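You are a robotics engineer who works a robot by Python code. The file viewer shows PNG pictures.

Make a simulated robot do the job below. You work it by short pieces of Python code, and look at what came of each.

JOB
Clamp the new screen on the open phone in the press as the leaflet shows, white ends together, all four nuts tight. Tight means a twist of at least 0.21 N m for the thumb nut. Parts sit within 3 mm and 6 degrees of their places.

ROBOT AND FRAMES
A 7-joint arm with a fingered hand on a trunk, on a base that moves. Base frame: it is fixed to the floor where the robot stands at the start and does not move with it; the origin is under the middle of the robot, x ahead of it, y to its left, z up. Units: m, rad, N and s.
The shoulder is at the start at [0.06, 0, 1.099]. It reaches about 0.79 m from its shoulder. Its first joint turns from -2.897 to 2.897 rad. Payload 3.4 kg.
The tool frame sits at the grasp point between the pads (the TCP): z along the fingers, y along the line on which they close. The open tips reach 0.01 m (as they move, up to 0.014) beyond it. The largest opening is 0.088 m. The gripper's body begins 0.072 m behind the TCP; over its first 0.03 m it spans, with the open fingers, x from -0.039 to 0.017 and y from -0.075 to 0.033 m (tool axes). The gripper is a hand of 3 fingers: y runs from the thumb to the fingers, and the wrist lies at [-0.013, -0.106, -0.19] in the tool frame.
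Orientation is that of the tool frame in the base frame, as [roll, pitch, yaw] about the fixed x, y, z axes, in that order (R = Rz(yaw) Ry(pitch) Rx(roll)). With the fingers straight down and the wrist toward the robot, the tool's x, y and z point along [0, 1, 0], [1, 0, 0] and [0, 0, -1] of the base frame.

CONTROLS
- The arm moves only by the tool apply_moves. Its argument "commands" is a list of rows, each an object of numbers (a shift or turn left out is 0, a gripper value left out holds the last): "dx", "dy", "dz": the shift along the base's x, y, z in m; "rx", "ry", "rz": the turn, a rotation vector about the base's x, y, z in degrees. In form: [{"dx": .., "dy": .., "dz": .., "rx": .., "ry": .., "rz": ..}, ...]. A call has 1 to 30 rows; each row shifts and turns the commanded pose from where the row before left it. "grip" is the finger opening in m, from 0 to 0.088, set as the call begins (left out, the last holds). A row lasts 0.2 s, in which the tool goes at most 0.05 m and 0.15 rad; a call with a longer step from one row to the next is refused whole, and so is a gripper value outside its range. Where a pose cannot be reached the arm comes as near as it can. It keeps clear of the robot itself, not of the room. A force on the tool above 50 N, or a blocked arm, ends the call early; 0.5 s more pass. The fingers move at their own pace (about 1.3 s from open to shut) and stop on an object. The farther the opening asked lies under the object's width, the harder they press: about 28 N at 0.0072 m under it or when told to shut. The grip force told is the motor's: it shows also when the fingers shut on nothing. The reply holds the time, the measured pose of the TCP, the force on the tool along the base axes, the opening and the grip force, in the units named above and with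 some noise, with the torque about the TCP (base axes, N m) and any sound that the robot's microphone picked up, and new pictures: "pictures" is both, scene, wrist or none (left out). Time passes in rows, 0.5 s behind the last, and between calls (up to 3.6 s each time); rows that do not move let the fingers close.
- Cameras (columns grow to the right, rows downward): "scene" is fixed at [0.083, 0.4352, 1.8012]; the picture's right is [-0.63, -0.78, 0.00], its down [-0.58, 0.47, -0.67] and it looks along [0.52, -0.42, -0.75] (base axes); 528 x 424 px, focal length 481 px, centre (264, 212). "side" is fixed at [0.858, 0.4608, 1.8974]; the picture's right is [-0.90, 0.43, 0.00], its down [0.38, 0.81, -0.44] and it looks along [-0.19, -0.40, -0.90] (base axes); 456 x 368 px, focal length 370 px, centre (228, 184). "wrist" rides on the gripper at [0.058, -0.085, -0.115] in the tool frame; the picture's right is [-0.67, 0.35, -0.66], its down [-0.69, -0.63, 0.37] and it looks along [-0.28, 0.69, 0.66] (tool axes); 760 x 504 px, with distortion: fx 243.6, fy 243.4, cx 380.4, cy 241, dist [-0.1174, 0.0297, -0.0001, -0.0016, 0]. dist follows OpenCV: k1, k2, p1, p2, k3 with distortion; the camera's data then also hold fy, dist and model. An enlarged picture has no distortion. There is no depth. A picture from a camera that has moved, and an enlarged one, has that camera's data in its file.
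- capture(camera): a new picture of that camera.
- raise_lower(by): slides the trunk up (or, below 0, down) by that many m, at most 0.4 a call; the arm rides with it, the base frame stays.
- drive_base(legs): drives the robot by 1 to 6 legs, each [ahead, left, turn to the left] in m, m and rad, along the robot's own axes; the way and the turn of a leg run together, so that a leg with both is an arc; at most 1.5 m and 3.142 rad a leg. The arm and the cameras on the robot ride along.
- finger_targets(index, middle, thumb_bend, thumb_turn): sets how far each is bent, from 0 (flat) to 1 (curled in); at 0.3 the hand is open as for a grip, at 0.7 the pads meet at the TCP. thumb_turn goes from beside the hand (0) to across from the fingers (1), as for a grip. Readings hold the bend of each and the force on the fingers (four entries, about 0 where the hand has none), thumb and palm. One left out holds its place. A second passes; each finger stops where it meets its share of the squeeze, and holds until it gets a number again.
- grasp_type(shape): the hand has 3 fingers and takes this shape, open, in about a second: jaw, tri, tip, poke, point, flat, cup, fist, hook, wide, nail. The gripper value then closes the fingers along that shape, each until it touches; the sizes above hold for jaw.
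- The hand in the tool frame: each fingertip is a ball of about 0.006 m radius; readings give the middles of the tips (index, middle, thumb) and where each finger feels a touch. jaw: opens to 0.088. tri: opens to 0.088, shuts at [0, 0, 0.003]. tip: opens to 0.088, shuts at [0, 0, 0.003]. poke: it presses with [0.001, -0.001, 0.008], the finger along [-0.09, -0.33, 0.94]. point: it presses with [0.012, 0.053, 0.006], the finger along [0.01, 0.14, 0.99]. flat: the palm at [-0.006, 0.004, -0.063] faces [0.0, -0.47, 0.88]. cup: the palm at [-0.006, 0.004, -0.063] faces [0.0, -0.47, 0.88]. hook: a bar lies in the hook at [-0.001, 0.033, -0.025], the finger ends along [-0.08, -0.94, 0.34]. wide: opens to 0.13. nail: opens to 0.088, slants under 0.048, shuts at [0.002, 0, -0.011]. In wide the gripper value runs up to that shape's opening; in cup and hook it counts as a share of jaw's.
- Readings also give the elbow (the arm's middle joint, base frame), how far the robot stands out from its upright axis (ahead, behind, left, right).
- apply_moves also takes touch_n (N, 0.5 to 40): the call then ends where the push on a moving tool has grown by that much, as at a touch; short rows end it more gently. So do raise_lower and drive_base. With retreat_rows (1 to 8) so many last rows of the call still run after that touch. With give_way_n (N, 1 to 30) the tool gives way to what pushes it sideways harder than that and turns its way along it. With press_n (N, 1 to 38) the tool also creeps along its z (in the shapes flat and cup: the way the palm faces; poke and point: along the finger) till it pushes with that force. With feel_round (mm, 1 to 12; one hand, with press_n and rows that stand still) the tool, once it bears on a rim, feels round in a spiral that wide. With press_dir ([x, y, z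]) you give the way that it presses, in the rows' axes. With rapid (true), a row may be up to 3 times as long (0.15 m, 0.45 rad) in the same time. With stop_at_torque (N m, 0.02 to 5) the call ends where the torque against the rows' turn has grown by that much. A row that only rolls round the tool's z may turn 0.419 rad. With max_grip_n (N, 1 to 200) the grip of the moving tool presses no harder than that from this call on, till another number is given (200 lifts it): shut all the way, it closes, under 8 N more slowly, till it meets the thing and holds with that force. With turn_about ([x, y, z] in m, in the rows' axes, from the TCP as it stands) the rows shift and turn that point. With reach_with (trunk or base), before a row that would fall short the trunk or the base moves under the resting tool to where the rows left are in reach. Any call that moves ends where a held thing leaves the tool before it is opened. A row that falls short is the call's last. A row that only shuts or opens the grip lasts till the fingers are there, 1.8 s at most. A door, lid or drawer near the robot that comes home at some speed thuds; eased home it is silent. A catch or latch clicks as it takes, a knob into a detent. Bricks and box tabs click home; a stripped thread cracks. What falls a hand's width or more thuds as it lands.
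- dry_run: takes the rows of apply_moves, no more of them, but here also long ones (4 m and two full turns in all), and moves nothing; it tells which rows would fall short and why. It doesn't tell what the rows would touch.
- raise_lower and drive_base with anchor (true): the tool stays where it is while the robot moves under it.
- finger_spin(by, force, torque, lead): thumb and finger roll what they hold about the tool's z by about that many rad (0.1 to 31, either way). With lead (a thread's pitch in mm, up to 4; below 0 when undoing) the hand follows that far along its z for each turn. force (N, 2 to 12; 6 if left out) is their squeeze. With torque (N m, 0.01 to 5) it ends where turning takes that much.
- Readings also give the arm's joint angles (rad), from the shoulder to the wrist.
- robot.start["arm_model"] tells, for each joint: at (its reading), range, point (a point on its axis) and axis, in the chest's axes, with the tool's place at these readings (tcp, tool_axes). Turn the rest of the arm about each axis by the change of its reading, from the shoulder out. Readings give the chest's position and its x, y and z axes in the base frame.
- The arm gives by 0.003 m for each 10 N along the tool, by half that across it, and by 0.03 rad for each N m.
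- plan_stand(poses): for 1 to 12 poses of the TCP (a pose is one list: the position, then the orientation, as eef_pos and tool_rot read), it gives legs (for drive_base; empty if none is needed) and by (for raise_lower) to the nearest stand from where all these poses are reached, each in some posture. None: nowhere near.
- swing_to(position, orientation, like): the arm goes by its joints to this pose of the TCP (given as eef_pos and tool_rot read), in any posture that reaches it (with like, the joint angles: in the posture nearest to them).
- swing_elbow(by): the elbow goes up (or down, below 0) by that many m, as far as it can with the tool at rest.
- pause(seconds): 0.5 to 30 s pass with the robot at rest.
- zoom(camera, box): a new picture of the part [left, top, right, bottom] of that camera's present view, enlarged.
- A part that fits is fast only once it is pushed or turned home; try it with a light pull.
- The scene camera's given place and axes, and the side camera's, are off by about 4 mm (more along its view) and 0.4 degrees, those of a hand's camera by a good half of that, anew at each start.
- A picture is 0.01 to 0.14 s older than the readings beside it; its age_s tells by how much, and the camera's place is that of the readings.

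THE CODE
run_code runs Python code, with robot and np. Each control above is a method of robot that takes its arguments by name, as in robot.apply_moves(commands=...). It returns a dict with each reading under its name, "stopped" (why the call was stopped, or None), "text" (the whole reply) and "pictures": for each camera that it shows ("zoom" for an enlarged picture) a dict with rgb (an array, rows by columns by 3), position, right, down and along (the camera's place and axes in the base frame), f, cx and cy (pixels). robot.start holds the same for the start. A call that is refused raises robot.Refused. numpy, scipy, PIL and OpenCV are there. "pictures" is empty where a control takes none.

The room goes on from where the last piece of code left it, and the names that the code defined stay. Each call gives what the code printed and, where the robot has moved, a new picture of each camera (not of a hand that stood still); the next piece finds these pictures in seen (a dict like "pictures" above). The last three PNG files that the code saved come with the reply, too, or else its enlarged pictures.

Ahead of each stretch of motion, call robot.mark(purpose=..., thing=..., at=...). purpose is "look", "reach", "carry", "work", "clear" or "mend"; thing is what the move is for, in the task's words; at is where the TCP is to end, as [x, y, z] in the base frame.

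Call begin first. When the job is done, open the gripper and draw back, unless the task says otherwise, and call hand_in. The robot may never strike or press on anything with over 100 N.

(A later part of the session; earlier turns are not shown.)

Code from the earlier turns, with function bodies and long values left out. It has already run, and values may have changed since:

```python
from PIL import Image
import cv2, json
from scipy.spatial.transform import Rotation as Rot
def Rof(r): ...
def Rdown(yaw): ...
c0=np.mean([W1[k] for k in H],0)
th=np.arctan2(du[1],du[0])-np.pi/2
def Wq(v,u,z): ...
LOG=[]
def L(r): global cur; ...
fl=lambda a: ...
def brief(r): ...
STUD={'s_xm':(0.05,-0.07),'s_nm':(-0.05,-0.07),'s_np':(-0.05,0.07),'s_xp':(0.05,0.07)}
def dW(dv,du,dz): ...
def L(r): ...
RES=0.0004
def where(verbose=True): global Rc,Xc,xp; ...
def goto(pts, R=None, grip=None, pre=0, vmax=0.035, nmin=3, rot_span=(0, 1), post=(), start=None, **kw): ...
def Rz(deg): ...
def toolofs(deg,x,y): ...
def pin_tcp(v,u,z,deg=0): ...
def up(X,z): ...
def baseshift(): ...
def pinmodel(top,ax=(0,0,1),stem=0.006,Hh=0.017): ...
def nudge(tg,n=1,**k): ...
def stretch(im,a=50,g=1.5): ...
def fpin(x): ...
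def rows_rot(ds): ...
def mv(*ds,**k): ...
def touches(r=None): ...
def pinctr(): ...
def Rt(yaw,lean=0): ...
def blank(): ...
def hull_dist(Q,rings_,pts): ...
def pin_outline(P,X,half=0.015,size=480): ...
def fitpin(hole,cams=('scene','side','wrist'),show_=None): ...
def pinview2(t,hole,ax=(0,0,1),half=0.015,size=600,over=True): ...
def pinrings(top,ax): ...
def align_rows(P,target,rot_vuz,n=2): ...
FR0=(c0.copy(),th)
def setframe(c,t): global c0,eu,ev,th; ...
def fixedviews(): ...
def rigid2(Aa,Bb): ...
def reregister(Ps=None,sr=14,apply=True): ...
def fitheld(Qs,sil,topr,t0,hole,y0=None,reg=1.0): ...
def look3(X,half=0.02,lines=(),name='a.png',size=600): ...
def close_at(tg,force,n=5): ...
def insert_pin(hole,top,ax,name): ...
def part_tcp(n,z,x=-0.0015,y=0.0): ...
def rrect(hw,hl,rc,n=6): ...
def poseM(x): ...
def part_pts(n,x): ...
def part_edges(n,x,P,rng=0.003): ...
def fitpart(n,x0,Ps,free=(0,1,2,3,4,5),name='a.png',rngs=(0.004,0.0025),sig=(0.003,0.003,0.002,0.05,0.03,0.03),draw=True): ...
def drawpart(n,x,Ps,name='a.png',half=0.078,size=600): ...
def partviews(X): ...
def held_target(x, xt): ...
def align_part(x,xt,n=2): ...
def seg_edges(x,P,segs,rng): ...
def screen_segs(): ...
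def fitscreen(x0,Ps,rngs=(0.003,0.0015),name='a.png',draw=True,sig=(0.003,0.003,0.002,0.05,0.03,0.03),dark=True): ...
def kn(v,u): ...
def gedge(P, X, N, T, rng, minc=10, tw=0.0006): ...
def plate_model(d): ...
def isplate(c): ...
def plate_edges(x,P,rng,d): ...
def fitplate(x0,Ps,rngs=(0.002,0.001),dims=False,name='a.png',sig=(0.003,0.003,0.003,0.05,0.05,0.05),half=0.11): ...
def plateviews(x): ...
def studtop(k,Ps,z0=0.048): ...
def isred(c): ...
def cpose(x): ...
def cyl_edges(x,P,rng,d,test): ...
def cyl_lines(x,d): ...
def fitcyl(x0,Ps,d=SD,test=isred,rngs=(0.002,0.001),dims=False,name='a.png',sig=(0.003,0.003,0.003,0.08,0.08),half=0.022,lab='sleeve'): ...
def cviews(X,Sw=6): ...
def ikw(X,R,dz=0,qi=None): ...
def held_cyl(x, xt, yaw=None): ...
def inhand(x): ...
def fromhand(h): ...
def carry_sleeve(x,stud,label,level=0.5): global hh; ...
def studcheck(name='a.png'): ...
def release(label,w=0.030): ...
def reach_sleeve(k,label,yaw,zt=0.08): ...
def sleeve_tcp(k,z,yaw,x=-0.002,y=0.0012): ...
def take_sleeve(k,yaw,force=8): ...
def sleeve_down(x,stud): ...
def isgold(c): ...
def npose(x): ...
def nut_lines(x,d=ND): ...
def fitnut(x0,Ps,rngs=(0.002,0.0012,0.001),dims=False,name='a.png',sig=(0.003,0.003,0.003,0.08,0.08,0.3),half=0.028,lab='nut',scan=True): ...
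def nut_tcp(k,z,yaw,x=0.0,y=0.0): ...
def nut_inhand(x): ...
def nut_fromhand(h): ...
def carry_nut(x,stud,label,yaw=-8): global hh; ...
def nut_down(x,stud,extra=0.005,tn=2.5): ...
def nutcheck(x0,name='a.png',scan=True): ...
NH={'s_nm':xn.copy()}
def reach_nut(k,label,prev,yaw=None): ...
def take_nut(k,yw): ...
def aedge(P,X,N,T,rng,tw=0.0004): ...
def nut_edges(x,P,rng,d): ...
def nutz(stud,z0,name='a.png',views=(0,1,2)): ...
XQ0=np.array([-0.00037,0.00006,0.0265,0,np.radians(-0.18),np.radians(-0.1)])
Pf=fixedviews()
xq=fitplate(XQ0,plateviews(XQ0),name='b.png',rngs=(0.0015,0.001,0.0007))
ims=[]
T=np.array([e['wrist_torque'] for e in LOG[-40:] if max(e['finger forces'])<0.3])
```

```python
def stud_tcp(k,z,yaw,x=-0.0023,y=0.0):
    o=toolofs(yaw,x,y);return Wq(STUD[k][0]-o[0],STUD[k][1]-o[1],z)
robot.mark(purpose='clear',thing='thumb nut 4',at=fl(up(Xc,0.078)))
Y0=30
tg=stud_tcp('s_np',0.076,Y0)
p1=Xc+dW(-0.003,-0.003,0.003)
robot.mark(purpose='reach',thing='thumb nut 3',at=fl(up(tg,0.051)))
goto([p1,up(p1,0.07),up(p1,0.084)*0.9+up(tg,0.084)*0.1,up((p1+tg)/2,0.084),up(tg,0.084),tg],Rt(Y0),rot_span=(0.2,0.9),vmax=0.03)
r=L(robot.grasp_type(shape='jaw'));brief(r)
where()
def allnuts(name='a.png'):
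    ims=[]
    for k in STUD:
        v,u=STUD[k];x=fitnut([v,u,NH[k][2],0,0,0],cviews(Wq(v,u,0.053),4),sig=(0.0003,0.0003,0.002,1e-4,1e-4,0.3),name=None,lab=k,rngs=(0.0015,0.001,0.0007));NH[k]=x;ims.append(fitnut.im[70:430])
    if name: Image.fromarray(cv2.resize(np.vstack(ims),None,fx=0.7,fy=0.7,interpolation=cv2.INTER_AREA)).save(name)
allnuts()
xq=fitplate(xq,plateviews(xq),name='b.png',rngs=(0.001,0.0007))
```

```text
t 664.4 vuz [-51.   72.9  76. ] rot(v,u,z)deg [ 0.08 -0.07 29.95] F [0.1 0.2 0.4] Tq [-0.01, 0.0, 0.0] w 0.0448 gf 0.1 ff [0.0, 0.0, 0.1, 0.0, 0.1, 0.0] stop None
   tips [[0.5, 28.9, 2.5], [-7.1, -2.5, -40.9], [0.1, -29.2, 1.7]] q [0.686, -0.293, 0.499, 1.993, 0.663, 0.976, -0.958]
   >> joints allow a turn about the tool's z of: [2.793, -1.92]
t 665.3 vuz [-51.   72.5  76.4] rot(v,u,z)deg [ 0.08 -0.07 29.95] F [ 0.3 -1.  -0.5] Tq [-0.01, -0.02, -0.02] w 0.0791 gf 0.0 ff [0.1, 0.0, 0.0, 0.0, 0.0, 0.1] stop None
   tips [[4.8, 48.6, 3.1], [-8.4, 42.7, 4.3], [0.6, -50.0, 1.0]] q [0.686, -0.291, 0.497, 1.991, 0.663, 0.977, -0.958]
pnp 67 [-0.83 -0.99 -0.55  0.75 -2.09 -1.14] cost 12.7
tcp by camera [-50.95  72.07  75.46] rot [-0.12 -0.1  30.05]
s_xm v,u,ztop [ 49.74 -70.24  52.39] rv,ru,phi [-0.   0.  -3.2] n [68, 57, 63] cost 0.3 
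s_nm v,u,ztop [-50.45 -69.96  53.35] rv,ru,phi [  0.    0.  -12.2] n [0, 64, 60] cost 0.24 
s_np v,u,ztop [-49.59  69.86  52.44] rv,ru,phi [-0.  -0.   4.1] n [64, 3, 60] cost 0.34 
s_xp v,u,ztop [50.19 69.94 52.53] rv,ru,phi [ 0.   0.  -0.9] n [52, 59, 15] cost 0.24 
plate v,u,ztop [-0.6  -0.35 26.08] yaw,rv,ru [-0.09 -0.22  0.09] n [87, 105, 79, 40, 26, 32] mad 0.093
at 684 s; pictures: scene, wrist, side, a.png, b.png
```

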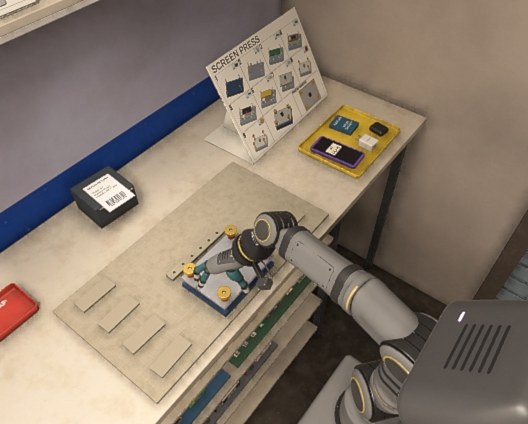

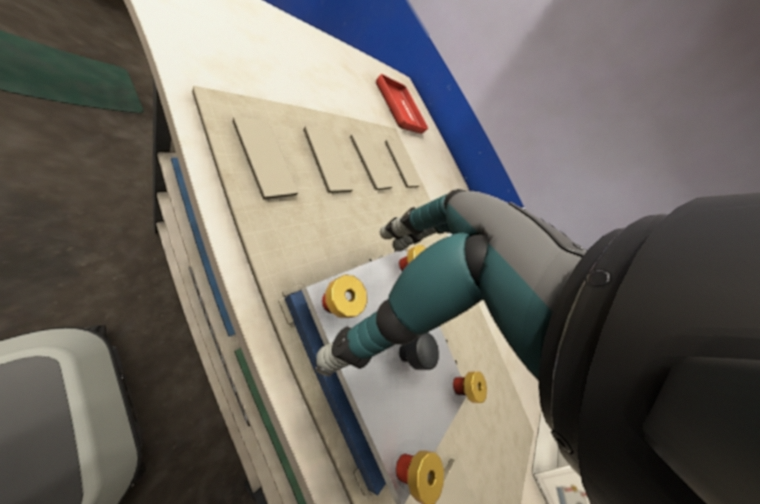

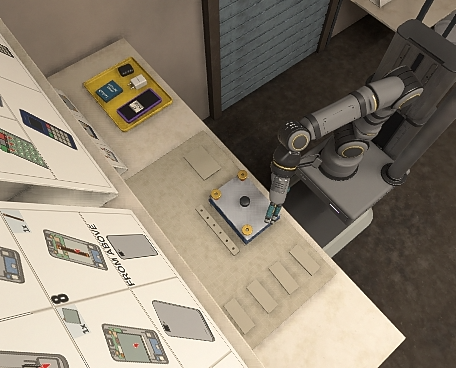

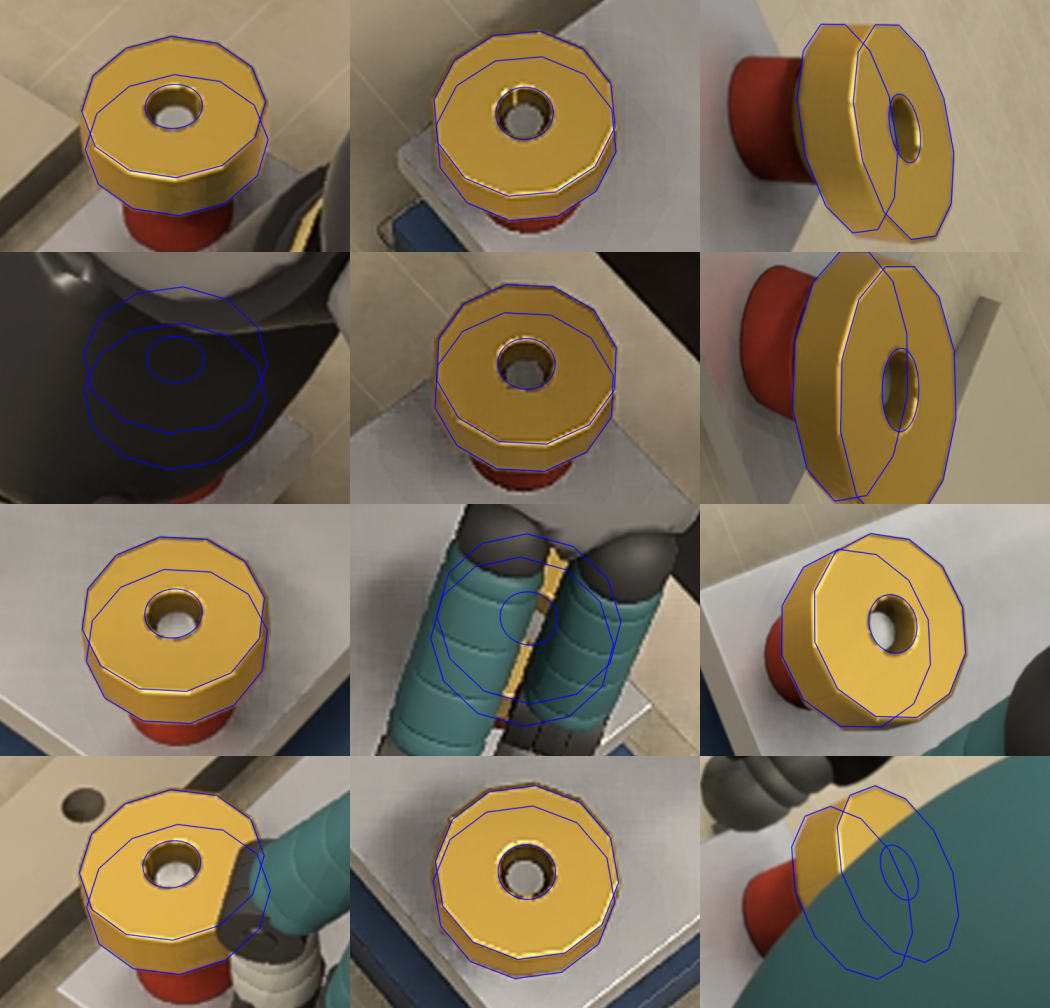

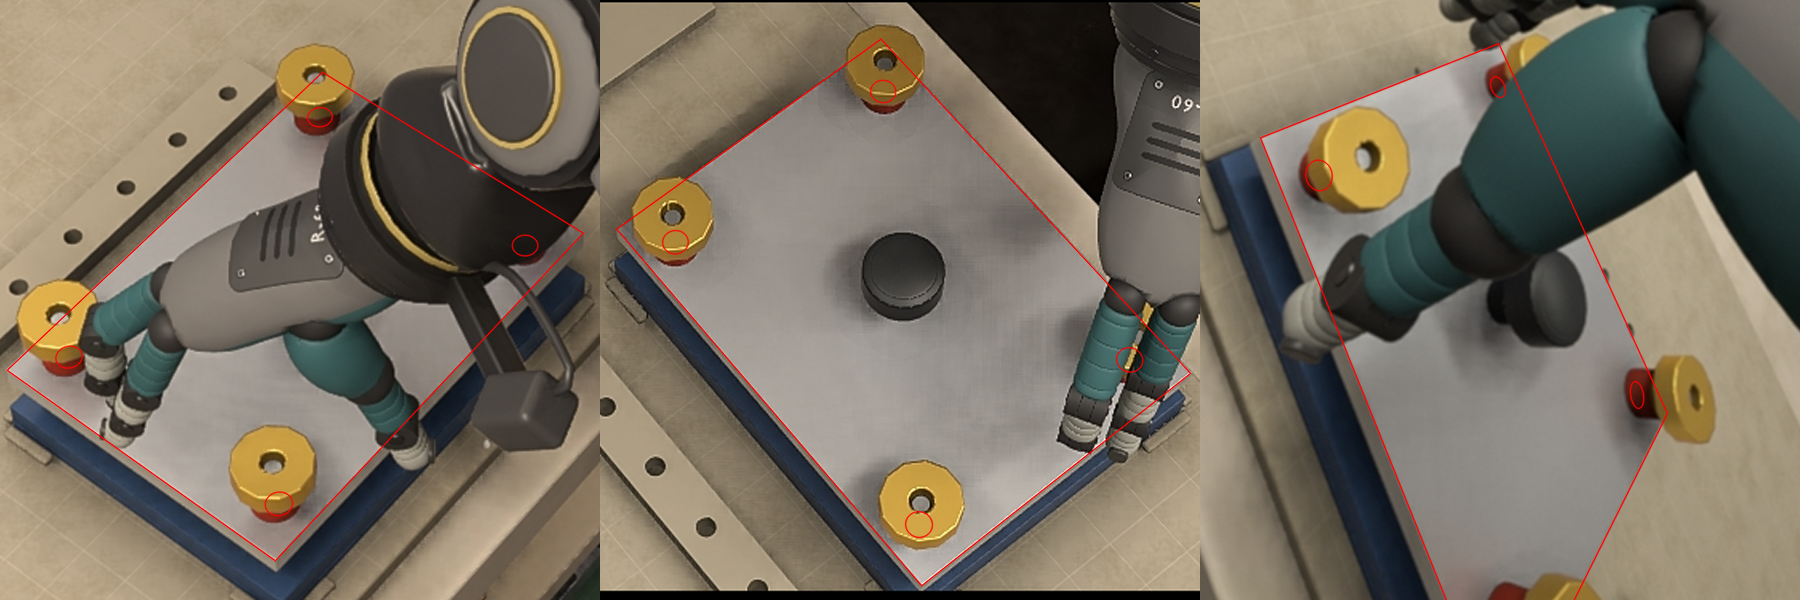

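```python
tg=stud_tcp('s_np',0.0508,Y0)
goto([up(tg,0.062),tg],None,vmax=0.009,grip=0.038)
where()
close_at(tg,24,n=7)
where();pinctr()
look3(Wq(*STUD['s_np'],0.05),0.032)
```

```text
t 687.8 vuz [-50.8  72.5  51. ] rot(v,u,z)deg [ 0.08 -0.07 29.95] F [-0.2 -0.7  0.1] Tq [0.01, -0.01, 0.0] w 0.0374 gf 0.0 ff [0.1, 0.0, 0.0, 0.0, 0.0, 0.0] stop None
   tips [[4.7, 25.0, 3.1], [-8.5, 24.5, 2.7], [0.7, -25.6, 2.1]] q [0.668, -0.281, 0.496, 2.061, 0.686, 0.906, -1.002]
   >> joints allow a turn about the tool's z of: [2.793, -2.094]
pnp 54 [-1.71 -0.77 -1.37 -0.96 -1.05 -0.53] cost 12.6
tcp by camera [-51.22  72.1   51.24] rot [-0.12 -0.09 30.03]
t 690.6 vuz [-52.4  74.4  51.2] rot(v,u,z)deg [ 0.21  0.09 30.12] F [-2.5  4.   1.4] Tq [0.0, -0.04, 0.09] w 0.0171 gf 24.0 ff [17.3, 10.9, 0.0, 0.0, 22.5, 0.1] stop None
   tips [[3.9, 12.6, 2.9], [-8.9, 14.6, 3.3], [-1.2, -18.0, 2.0]] q [0.668, -0.281, 0.497, 2.063, 0.688, 0.906, -1.002]
   >> mean force: [-2.53, 2.57, 1.11]
   >> touch: [[0.0031, 0.0105, 0.0036], [-0.0075, 0.0122, 0.0026], [-0.0017, -0.0141, 0.0018]]
   >> joints allow a turn about the tool's z of: [2.793, -2.094]
pnp 58 [-0.92 -0.7   0.01 -0.31 -1.61 -0.44] cost 11.5
tcp by camera [-51.73  73.91  50.96] rot [-0.1  -0.07 30.17]
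pin by touch: tool [-4.2 -0.9] 13.5 world [-50.4  69.9  48.3]
at 691 s; pictures: scene, wrist, side, a.png
```

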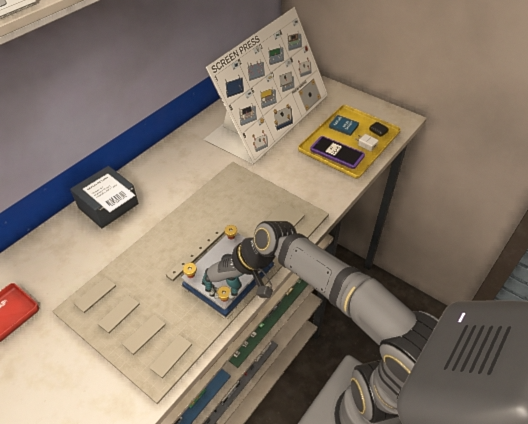

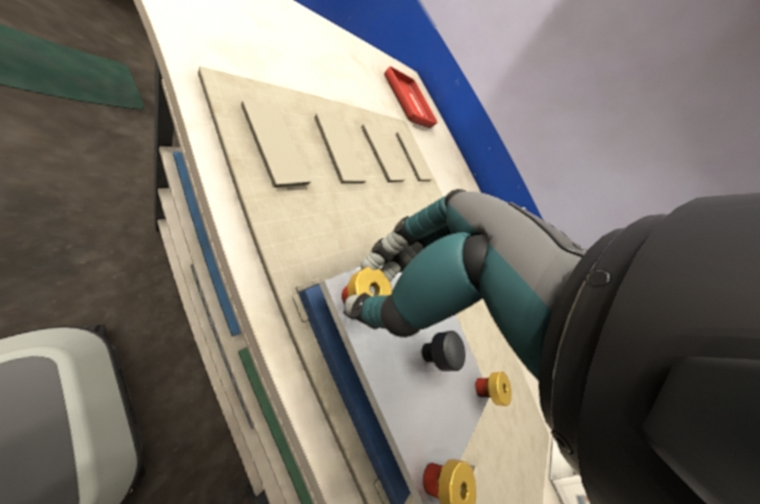

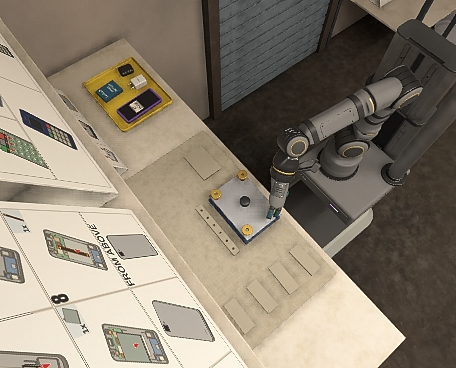

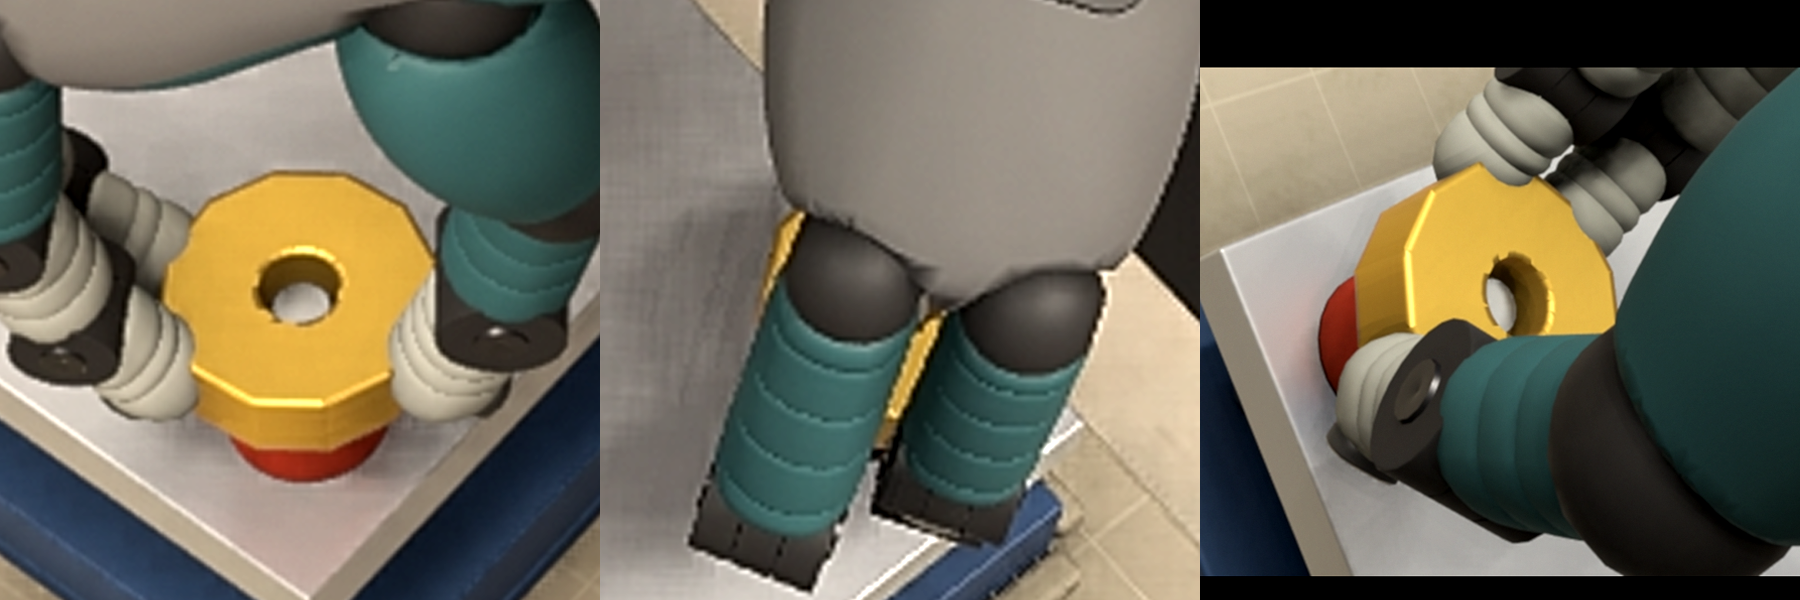

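```python
def yaw_now():
    rv=Rot.from_matrix(Rof(cur)@Rdown(th).T).as_rotvec();return np.degrees(rv[2])
def turn_rows(y0,deg,step=6,x=-0.0023,y=0.0,lead=True,shift=(0,0)):
    n=int(np.ceil(abs(deg)/step));rows=[]
    for i in range(n):
        a,b=y0+deg*i/n,y0+deg*(i+1)/n;d=toolofs(a,x,y)-toolofs(b,x,y)
        if i<2: d=d+toolofs(a,*shift)/min(2,n)
        rows.append((d[0],d[1],0.00125*deg/n/360*lead,0,0,deg/n))
    return rows
def ftool():
    F=np.array(cur.get('mean force',cur['wrist_force']));R=Rof(cur)
    print('   F tool',np.round(R.T@F,1),'Tz',cur['wrist_torque'][2],'yaw',round(yaw_now(),1))
robot.mark(purpose='work',thing='thumb nut 3',at=fl(Xc))
mv(*turn_rows(30,-25,5),(0,0,0),(0,0,0),touch_n=6,stop_at_torque=0.2)
ftool();where();pinctr()
xn=nutz('s_np',0.0528)
```

```text
t 692.4 vuz [-52.6  76.4  51.3] rot(v,u,z)deg [ 0.12 -0.02 10.41] F [-1.3  2.   0. ] Tq [0.03, 0.0, 0.18] w 0.0167 gf 23.7 ff [10.8, 12.0, 0.1, 0.0, 22.1, 0.0] stop stopped in row 5: the torque grew by the amount asked; the commanded pose is now the measured one
   tips [[7.4, 9.2, 1.8], [-9.9, 17.0, 3.5], [-4.2, -18.0, 2.4]] q [0.784, -0.414, 0.658, 2.122, 0.6, 0.789, -0.581]
   >> touch: [[0.005, 0.0072, 0.003], [-0.0094, 0.014, 0.0048], [-0.0041, -0.0146, 0.0024]]
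   >> joints allow a turn about the tool's z of: [2.443, -2.443]
   >> stopped in row 5: the torque grew by the amount asked; the commanded pose is now the measured one
   F tool [ 2.2 -0.9  0. ] Tz 0.18 yaw 10.4
pnp 51 [-0.6  -0.53 -0.73 -1.3  -2.   -1.62] cost 10.5
tcp by camera [-51.3   76.38  50.72] rot [-0.05  0.04 10.55]
pin by touch: tool [-7.4 -0.4] 14.6 world [-50.4  69.   47.3]
s_np v,u,ztop [-49.96  69.87  52.68] rv,ru,phi [-0.   0.  -8.9] n [40, 4, 41] cost 0.26 
in tool [-6.6  0.1 -1.9]
at 692 s; pictures: scene, wrist, side, a.png
```

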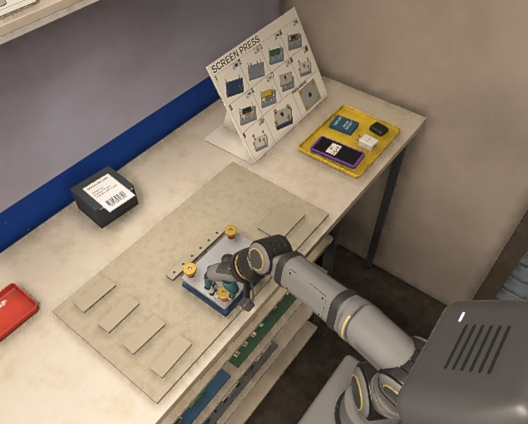

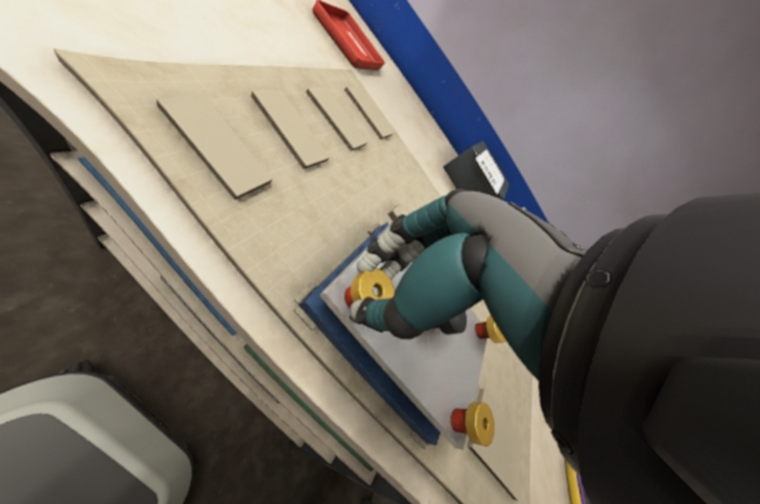

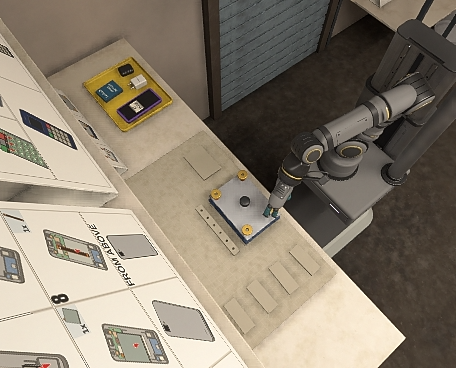

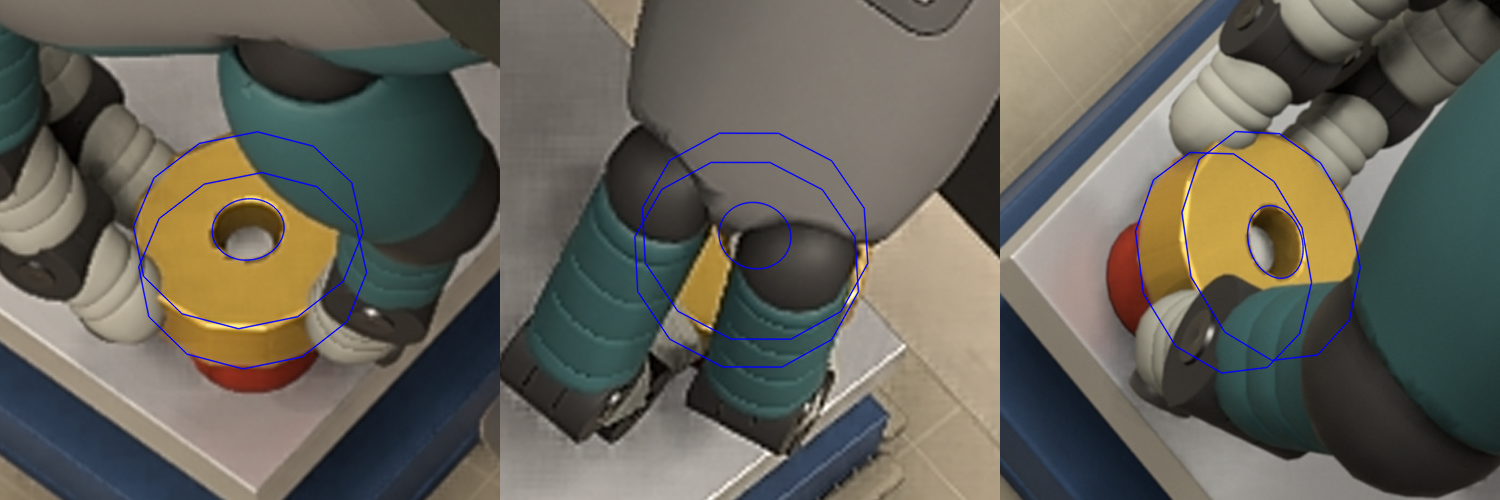

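```python
mv(*turn_rows(10.5,-6,2,x=-0.0066),(0,0,0),(0,0,0))
ftool();where();pinctr()
xn=nutz('s_np',0.0527)
```

```text
t 694.0 vuz [-47.3  78.9  50.9] rot(v,u,z)deg [ 0.41 -0.19  4.45] F [8.7 3.8 0.8] Tq [-0.01, -0.07, 0.11] w 0.0043 gf 24.2 ff [0.0, 8.9, 0.0, 0.0, 0.0, 0.1] stop None
   tips [[4.3, 2.6, 0.6], [-12.1, 10.5, 3.8], [6.5, 2.6, -2.0]] q [0.829, -0.447, 0.717, 2.124, 0.567, 0.766, -0.436]
   >> mean force: [6.12, 8.85, 0.53]
   >> touch: [-, [-0.0133, 0.0053, 0.0043], -]
   >> joints allow a turn about the tool's z of: [2.443, -2.618]
   F tool [ 6.5  8.6 -0.5] Tz 0.11 yaw 4.5
pnp 2 [ 1.38  3.64  0.84  0.38 -1.66  1.18] cost 8.7
tcp by camera [-45.73  79.59  50.82] rot [ 0.34 -0.15  4.43]
touches [[-0.0133, 0.0053, 0.0043]]
Traceback (most recent call last):
  File "code184", line 3, in <module>
    xn=nutz('s_np',0.0527)
  File "code165", line 5, in nutz
    x=fitnut([v+0.00015,u+0.0002,z0,0,0,0],[Pv[i] for i in views],half=0.032,sig=(0.0001,0.0001,0.003,1e-4,1e-4,0.3),name=name,rngs=(0.0012,0.0008,0.0007),lab=stud)
  File "code150", line 44, in fitnut
    sc,x,s,E=best;x[5]=(x[5]+np.pi/12)%(np.pi/6)-np.pi/12
    ^^^^^^^^
TypeError: cannot unpack non-iterable NoneType object
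at 694 s; pictures: scene, wrist, side, 2595_zoom.png, 2596_zoom.png, 2598_zoom.png
```

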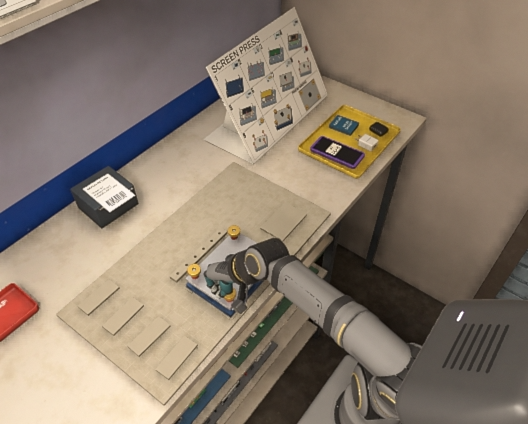

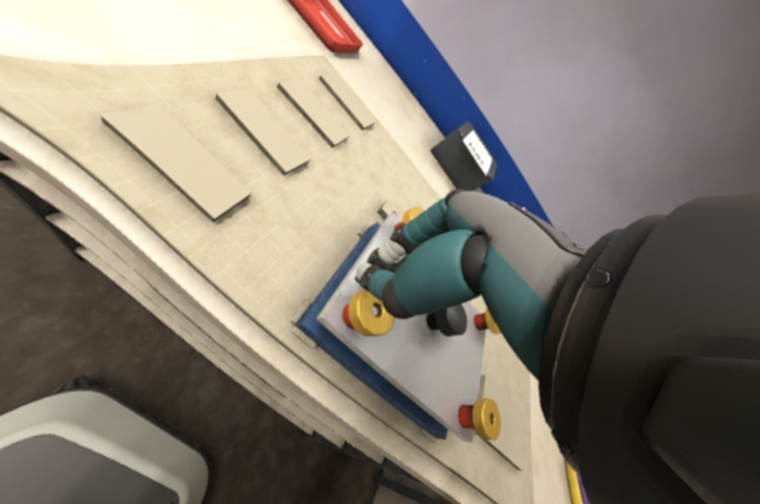

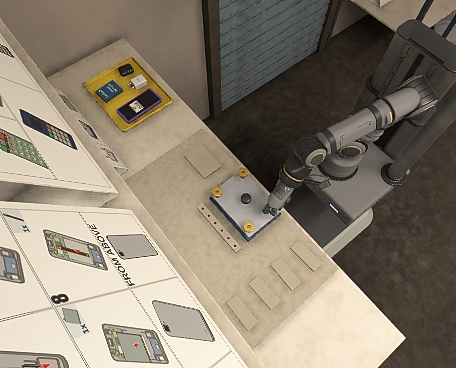

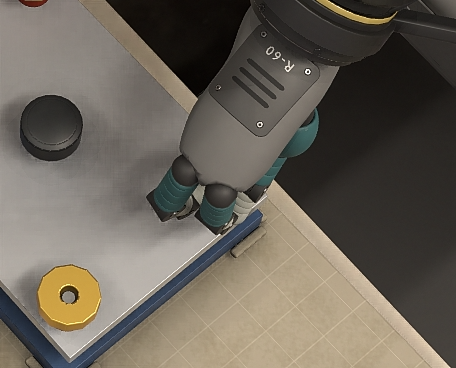

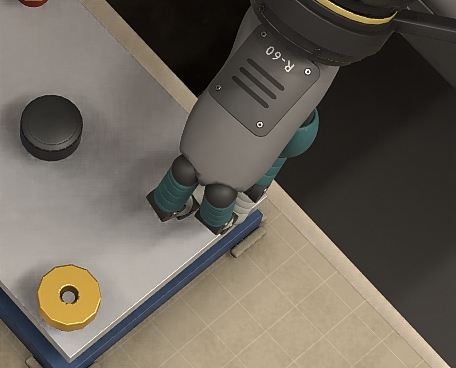

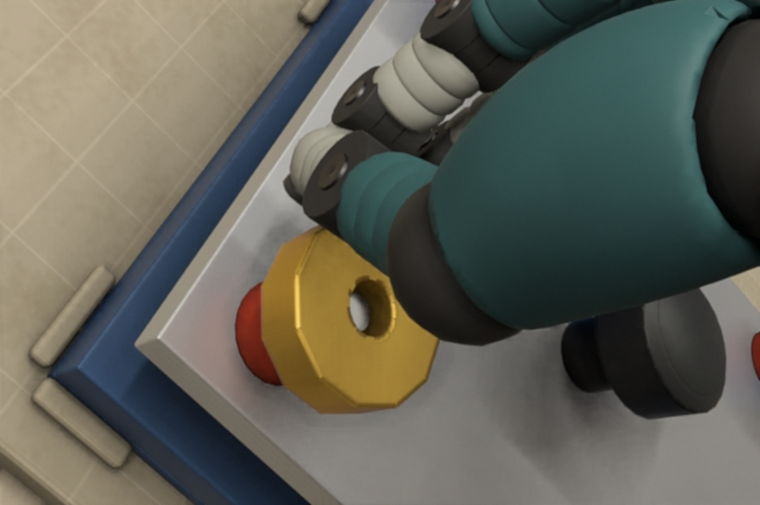

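```python
FR2=(c0.copy(),th)
Pf=fixedviews()
setframe(Wq(-0.008,-0.008,0),th)
reregister(Pf,sr=30)
reregister(Pf,sr=6)
print(c0,np.degrees(th),'from the start',np.round((c0-FR0[0])*1000,1),round(np.degrees(th-FR0[1]),2))
where()
print('nut in tool',np.round(Rc.T@(Wq(*STUD['s_np'],0.053)-Xc)*1000,1))
xq=fitplate(xq,plateviews(xq),name='b.png',rngs=(0.002,0.001,0.0007))
look3(Wq(*STUD['s_np'],0.05),0.04)
```

```text
mat shift [0.42 3.44] deg 1.012 n 213 213 err 0.36
mat shift [-0.02 -0.  ] deg 0.002 n 250 250 err 0.36
[0.6226 0.0902 0.8743] 14.505002325972917 from the start [ -1.4 -16.7   0. ] 1.1
pnp 46 [-0.97  0.11  0.45 -0.26 -1.68  0.6 ] cost 3.2
tcp by camera [-39.84  81.87  50.45] rot [ 0.3  -0.15  3.38]
nut in tool [-11.2 -10.8  -2.6]
plate v,u,ztop [-1.03 -0.37 26.38] yaw,rv,ru [ 0.07 -0.14  0.08] n [74, 109, 71, 27, 27, 30] mad 0.089
at 694 s; pictures: b.png, a.png
```

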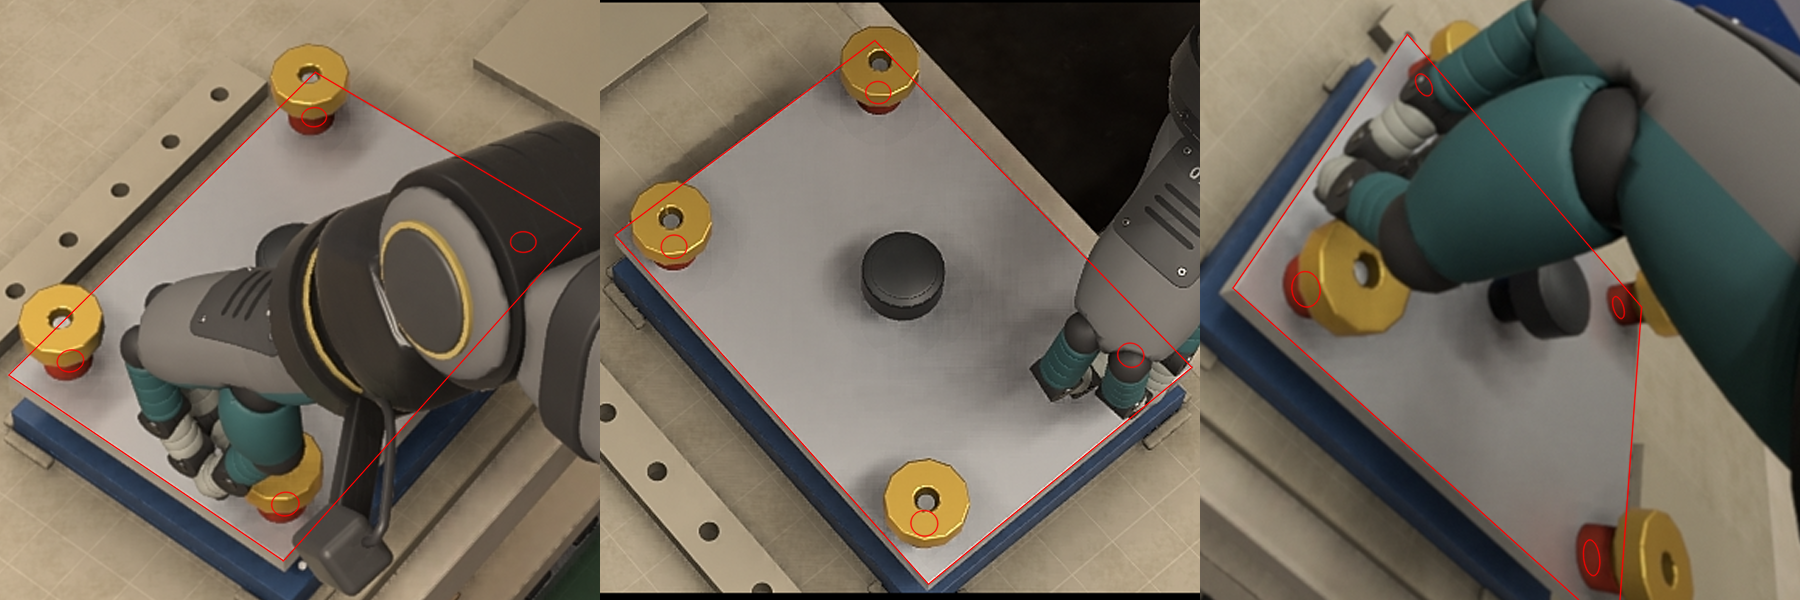

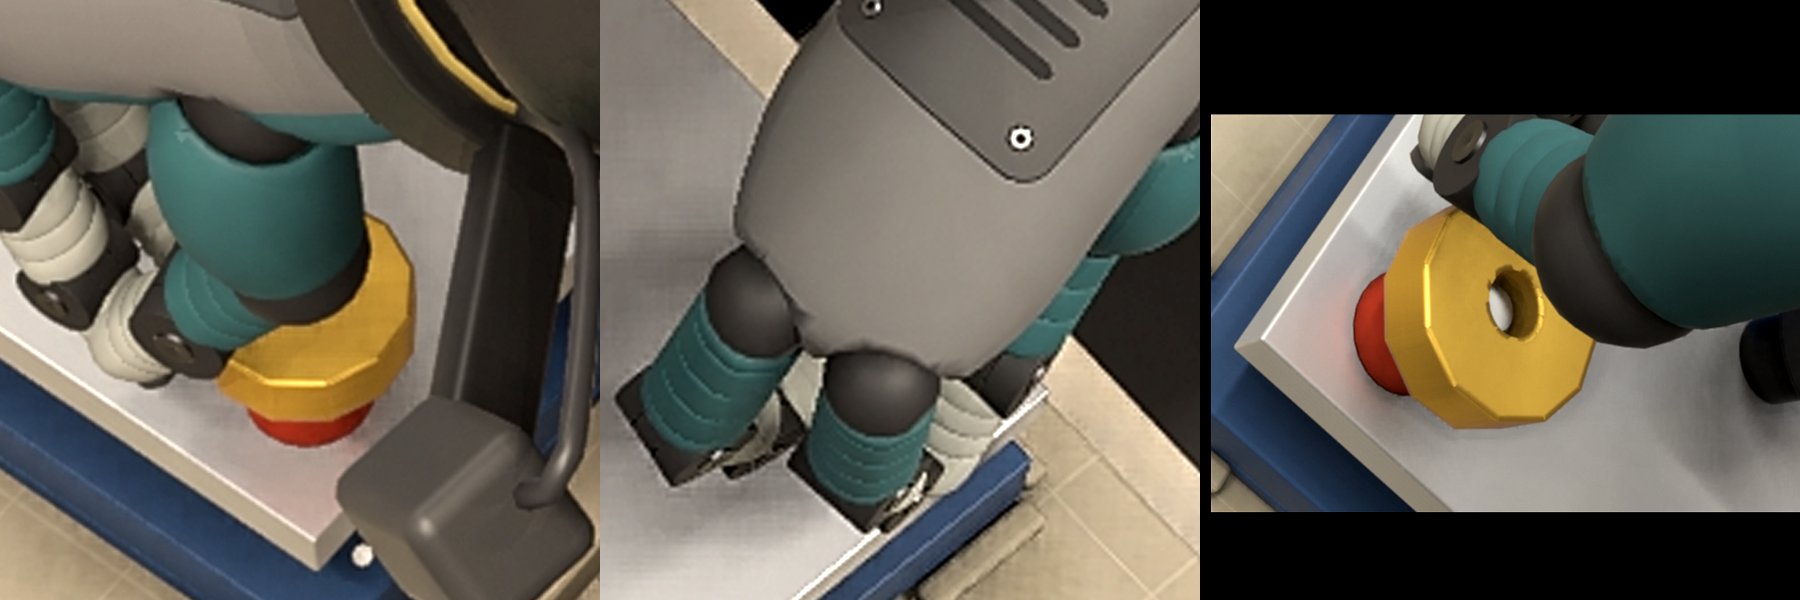

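```python
robot.mark(purpose='mend',thing='thumb nut 3',at=fl(stud_tcp('s_np',0.075,35)))
p1=Xc+dW(0.005,0.004,0.002)
tg=stud_tcp('s_np',0.076,32,x=0)
goto([p1,up(p1,0.066),up(p1,0.074),tg],Rt(32),rot_span=(0.45,1),vmax=0.012)
r=L(robot.grasp_type(shape='tri'));brief(r)
r=L(robot.pause(seconds=0.8));brief(r)
reregister(sr=6)
where()
allnuts()
xq=fitplate(xq,plateviews(xq),name='b.png',rngs=(0.001,0.0007))
```

```text
t 694.9 vuz [-37.6  80.9  50.3] rot(v,u,z)deg [ 0.46 -0.08  3.21] F [ 6.9 -0.6  1.2] Tq [0.02, -0.01, 0.07] w 0.0003 gf 23.8 ff [0.0, 6.5, 0.1, 0.0, 0.0, 0.0] stop stopped in row 1: the held thing left the tool; the commanded pose is now the measured one
   tips [[5.0, 2.7, 3.1], [-9.9, 2.8, 3.1], [4.7, 2.3, -1.6]] q [0.833, -0.44, 0.721, 2.121, 0.562, 0.764, -0.435]
   >> touch: [-, [-0.0102, -0.0004, 0.0034], -]
   >> joints allow a turn about the tool's z of: [2.443, -2.618]
   >> stopped in row 1: the held thing left the tool; the commanded pose is now the measured one
t 695.8 vuz [-39.2  80.9  51. ] rot(v,u,z)deg [ 0.46 -0.02  3.21] F [-0.8 -0.1  0.1] Tq [0.0, -0.01, 0.01] w 0.0794 gf 0.1 ff [0.0, 0.1, 0.0, 0.0, 0.0, 0.0] stop None
   tips [[6.4, 46.8, 3.6], [-8.1, 47.2, 3.5], [1.6, -42.4, 2.1]] q [0.833, -0.445, 0.717, 2.124, 0.562, 0.768, -0.435]
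t 697.0 vuz [-39.   81.3  51.1] rot(v,u,z)deg [ 0.4  -0.02  3.21] F [ 0.1 -0.   0.8] Tq [0.02, -0.01, -0.02] w 0.0828 gf 0.0 ff [0.0, 0.1, 0.1, 0.1, 0.1, 0.0] stop None
   tips [[7.4, 50.1, 2.0], [-6.6, 50.1, 3.2], [0.5, -49.9, 1.5]] q [0.833, -0.445, 0.717, 2.124, 0.562, 0.768, -0.435]
   >> mean force: [-0.13, 0.05, -0.14]
mat shift [-0.2 -0.1] deg 0.022 n 249 249 err 0.34
pnp 45 [-1.26  0.07 -0.5  -1.3  -0.47 -0.36] cost 4.1
tcp by camera [-39.82  81.61  50.82] rot [ 0.28 -0.02  3.21]
s_xm v,u,ztop [ 49.51 -70.07  52.62] rv,ru,phi [ 0.  -0.   3.5] n [62, 51, 13] cost 0.3 
s_nm v,u,ztop [-50.66 -70.16  53.26] rv,ru,phi [  0.    0.  -10.1] n [0, 63, 64] cost 0.28 
s_np v,u,ztop [-50.5   69.97  53.08] rv,ru,phi [0.  0.  6.2] n [24, 6, 27] cost 0.21 
s_xp v,u,ztop [49.59 69.86 52.29] rv,ru,phi [ 0.   0.  -0.8] n [54, 58, 0] cost 0.18 
plate v,u,ztop [-0.99 -0.38 26.23] yaw,rv,ru [ 0.07 -0.06  0.03] n [73, 106, 62, 19, 23, 31] mad 0.096
at 697 s; pictures: scene, wrist, side, a.png, b.png
```

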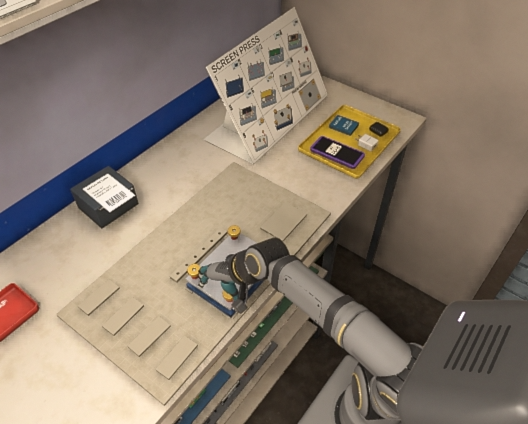

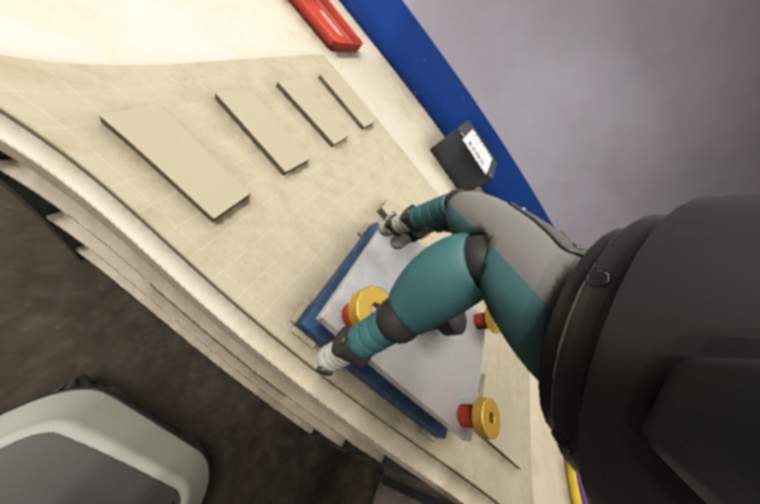

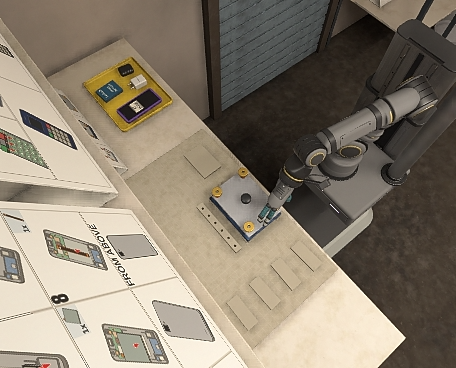

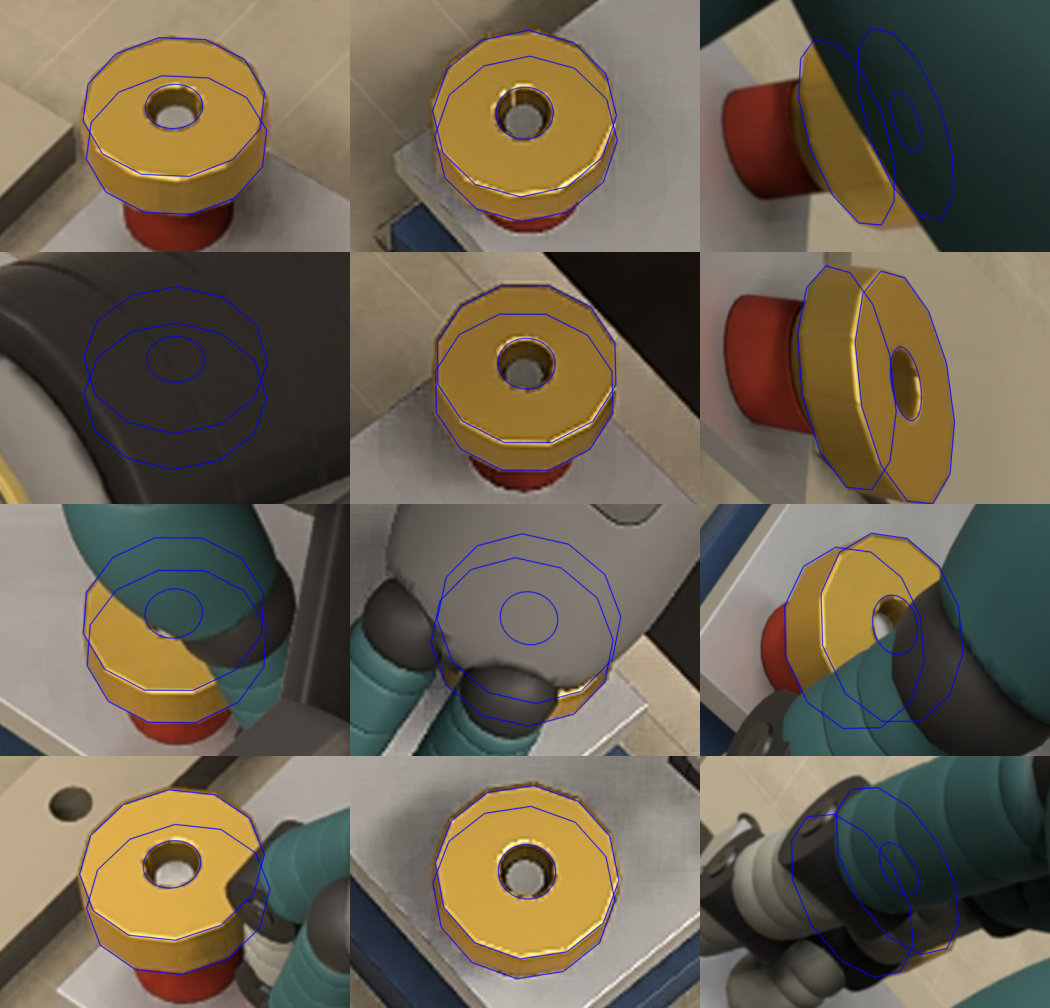

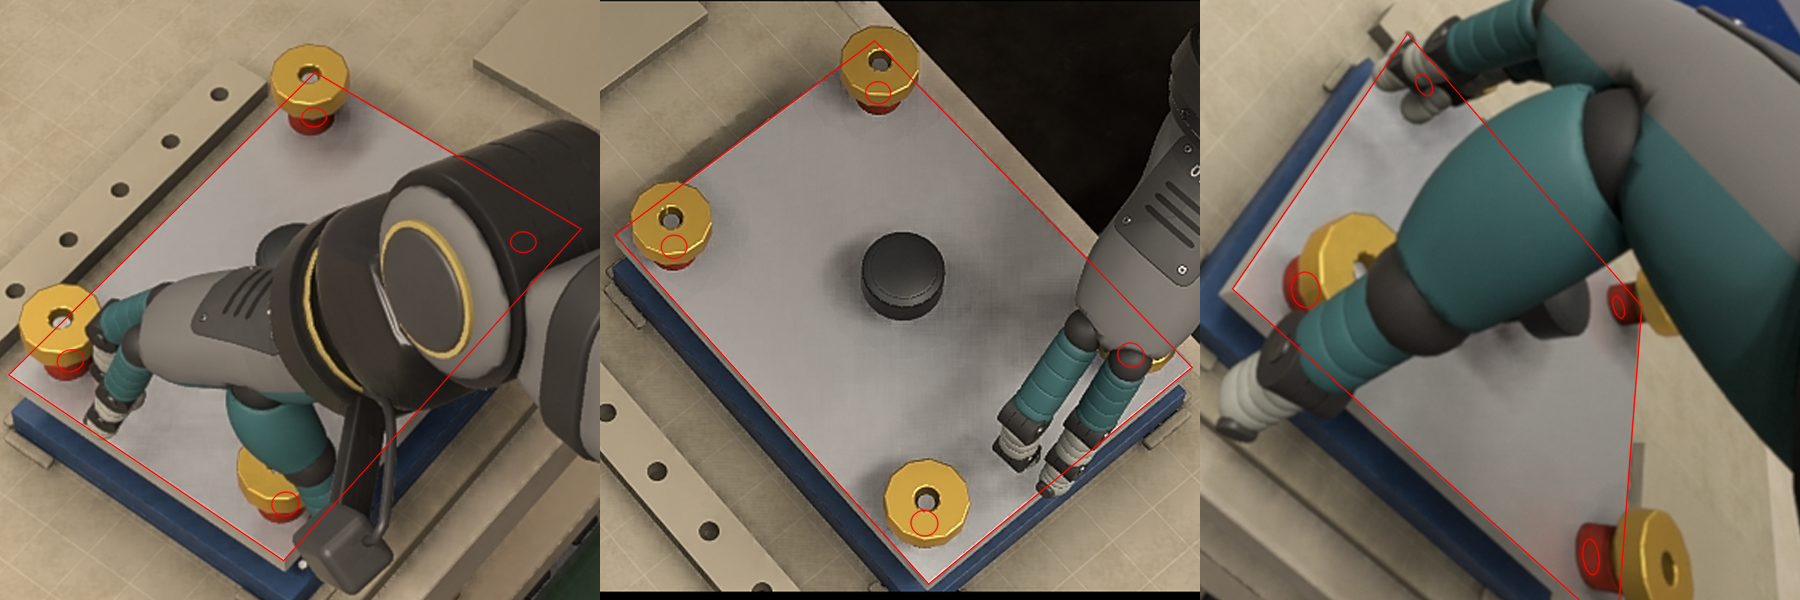

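```python
SO=np.array([-0.0005,-0.00005])
def stud_tcp(k,z,yaw,x=0.0008,y=0.0):
    o=toolofs(yaw,x,y);return Wq(STUD[k][0]+SO[0]-o[0],STUD[k][1]+SO[1]-o[1],z)
def nut_in_tool(k):
    p=Rc.T@(Wq(*(np.array(STUD[k])+SO),NH[k][2])-Xc);print('   nut in tool',np.round(p*1000,1));return p
Y0=32
tg=stud_tcp('s_np',0.0508,Y0)
robot.mark(purpose='reach',thing='thumb nut 3',at=fl(tg))
goto([(Xc+tg)/2,tg],Rt(Y0),grip=0.05)
where();nut_in_tool('s_np')
look3(Wq(*STUD['s_np'],0.05),0.04)
```

```text
t 698.5 vuz [-50.3  69.9  49.8] rot(v,u,z)deg [ 0.19 -0.22 32.01] F [ 0.2 -0.3  0. ] Tq [0.02, 0.03, 0.04] w 0.05 gf 0.1 ff [0.0, 0.0, 0.1, 0.1, 0.0, 0.0] stop None
   tips [[6.5, 31.0, 4.1], [-7.3, 30.2, 3.2], [0.1, -31.0, 4.1]] q [0.639, -0.283, 0.428, 2.077, 0.709, 0.944, -1.096]
   >> joints allow a turn about the tool's z of: [0.698, -2.094]
pnp 58 [-0.64 -0.49 -1.06 -0.12 -3.53 -1.92] cost 13.8
tcp by camera [-49.82  68.95  50.39] rot [-0.08 -0.31 31.94]
   nut in tool [ 1.2 -0.  -2.7]
at 699 s; pictures: scene, wrist, side, a.png
```

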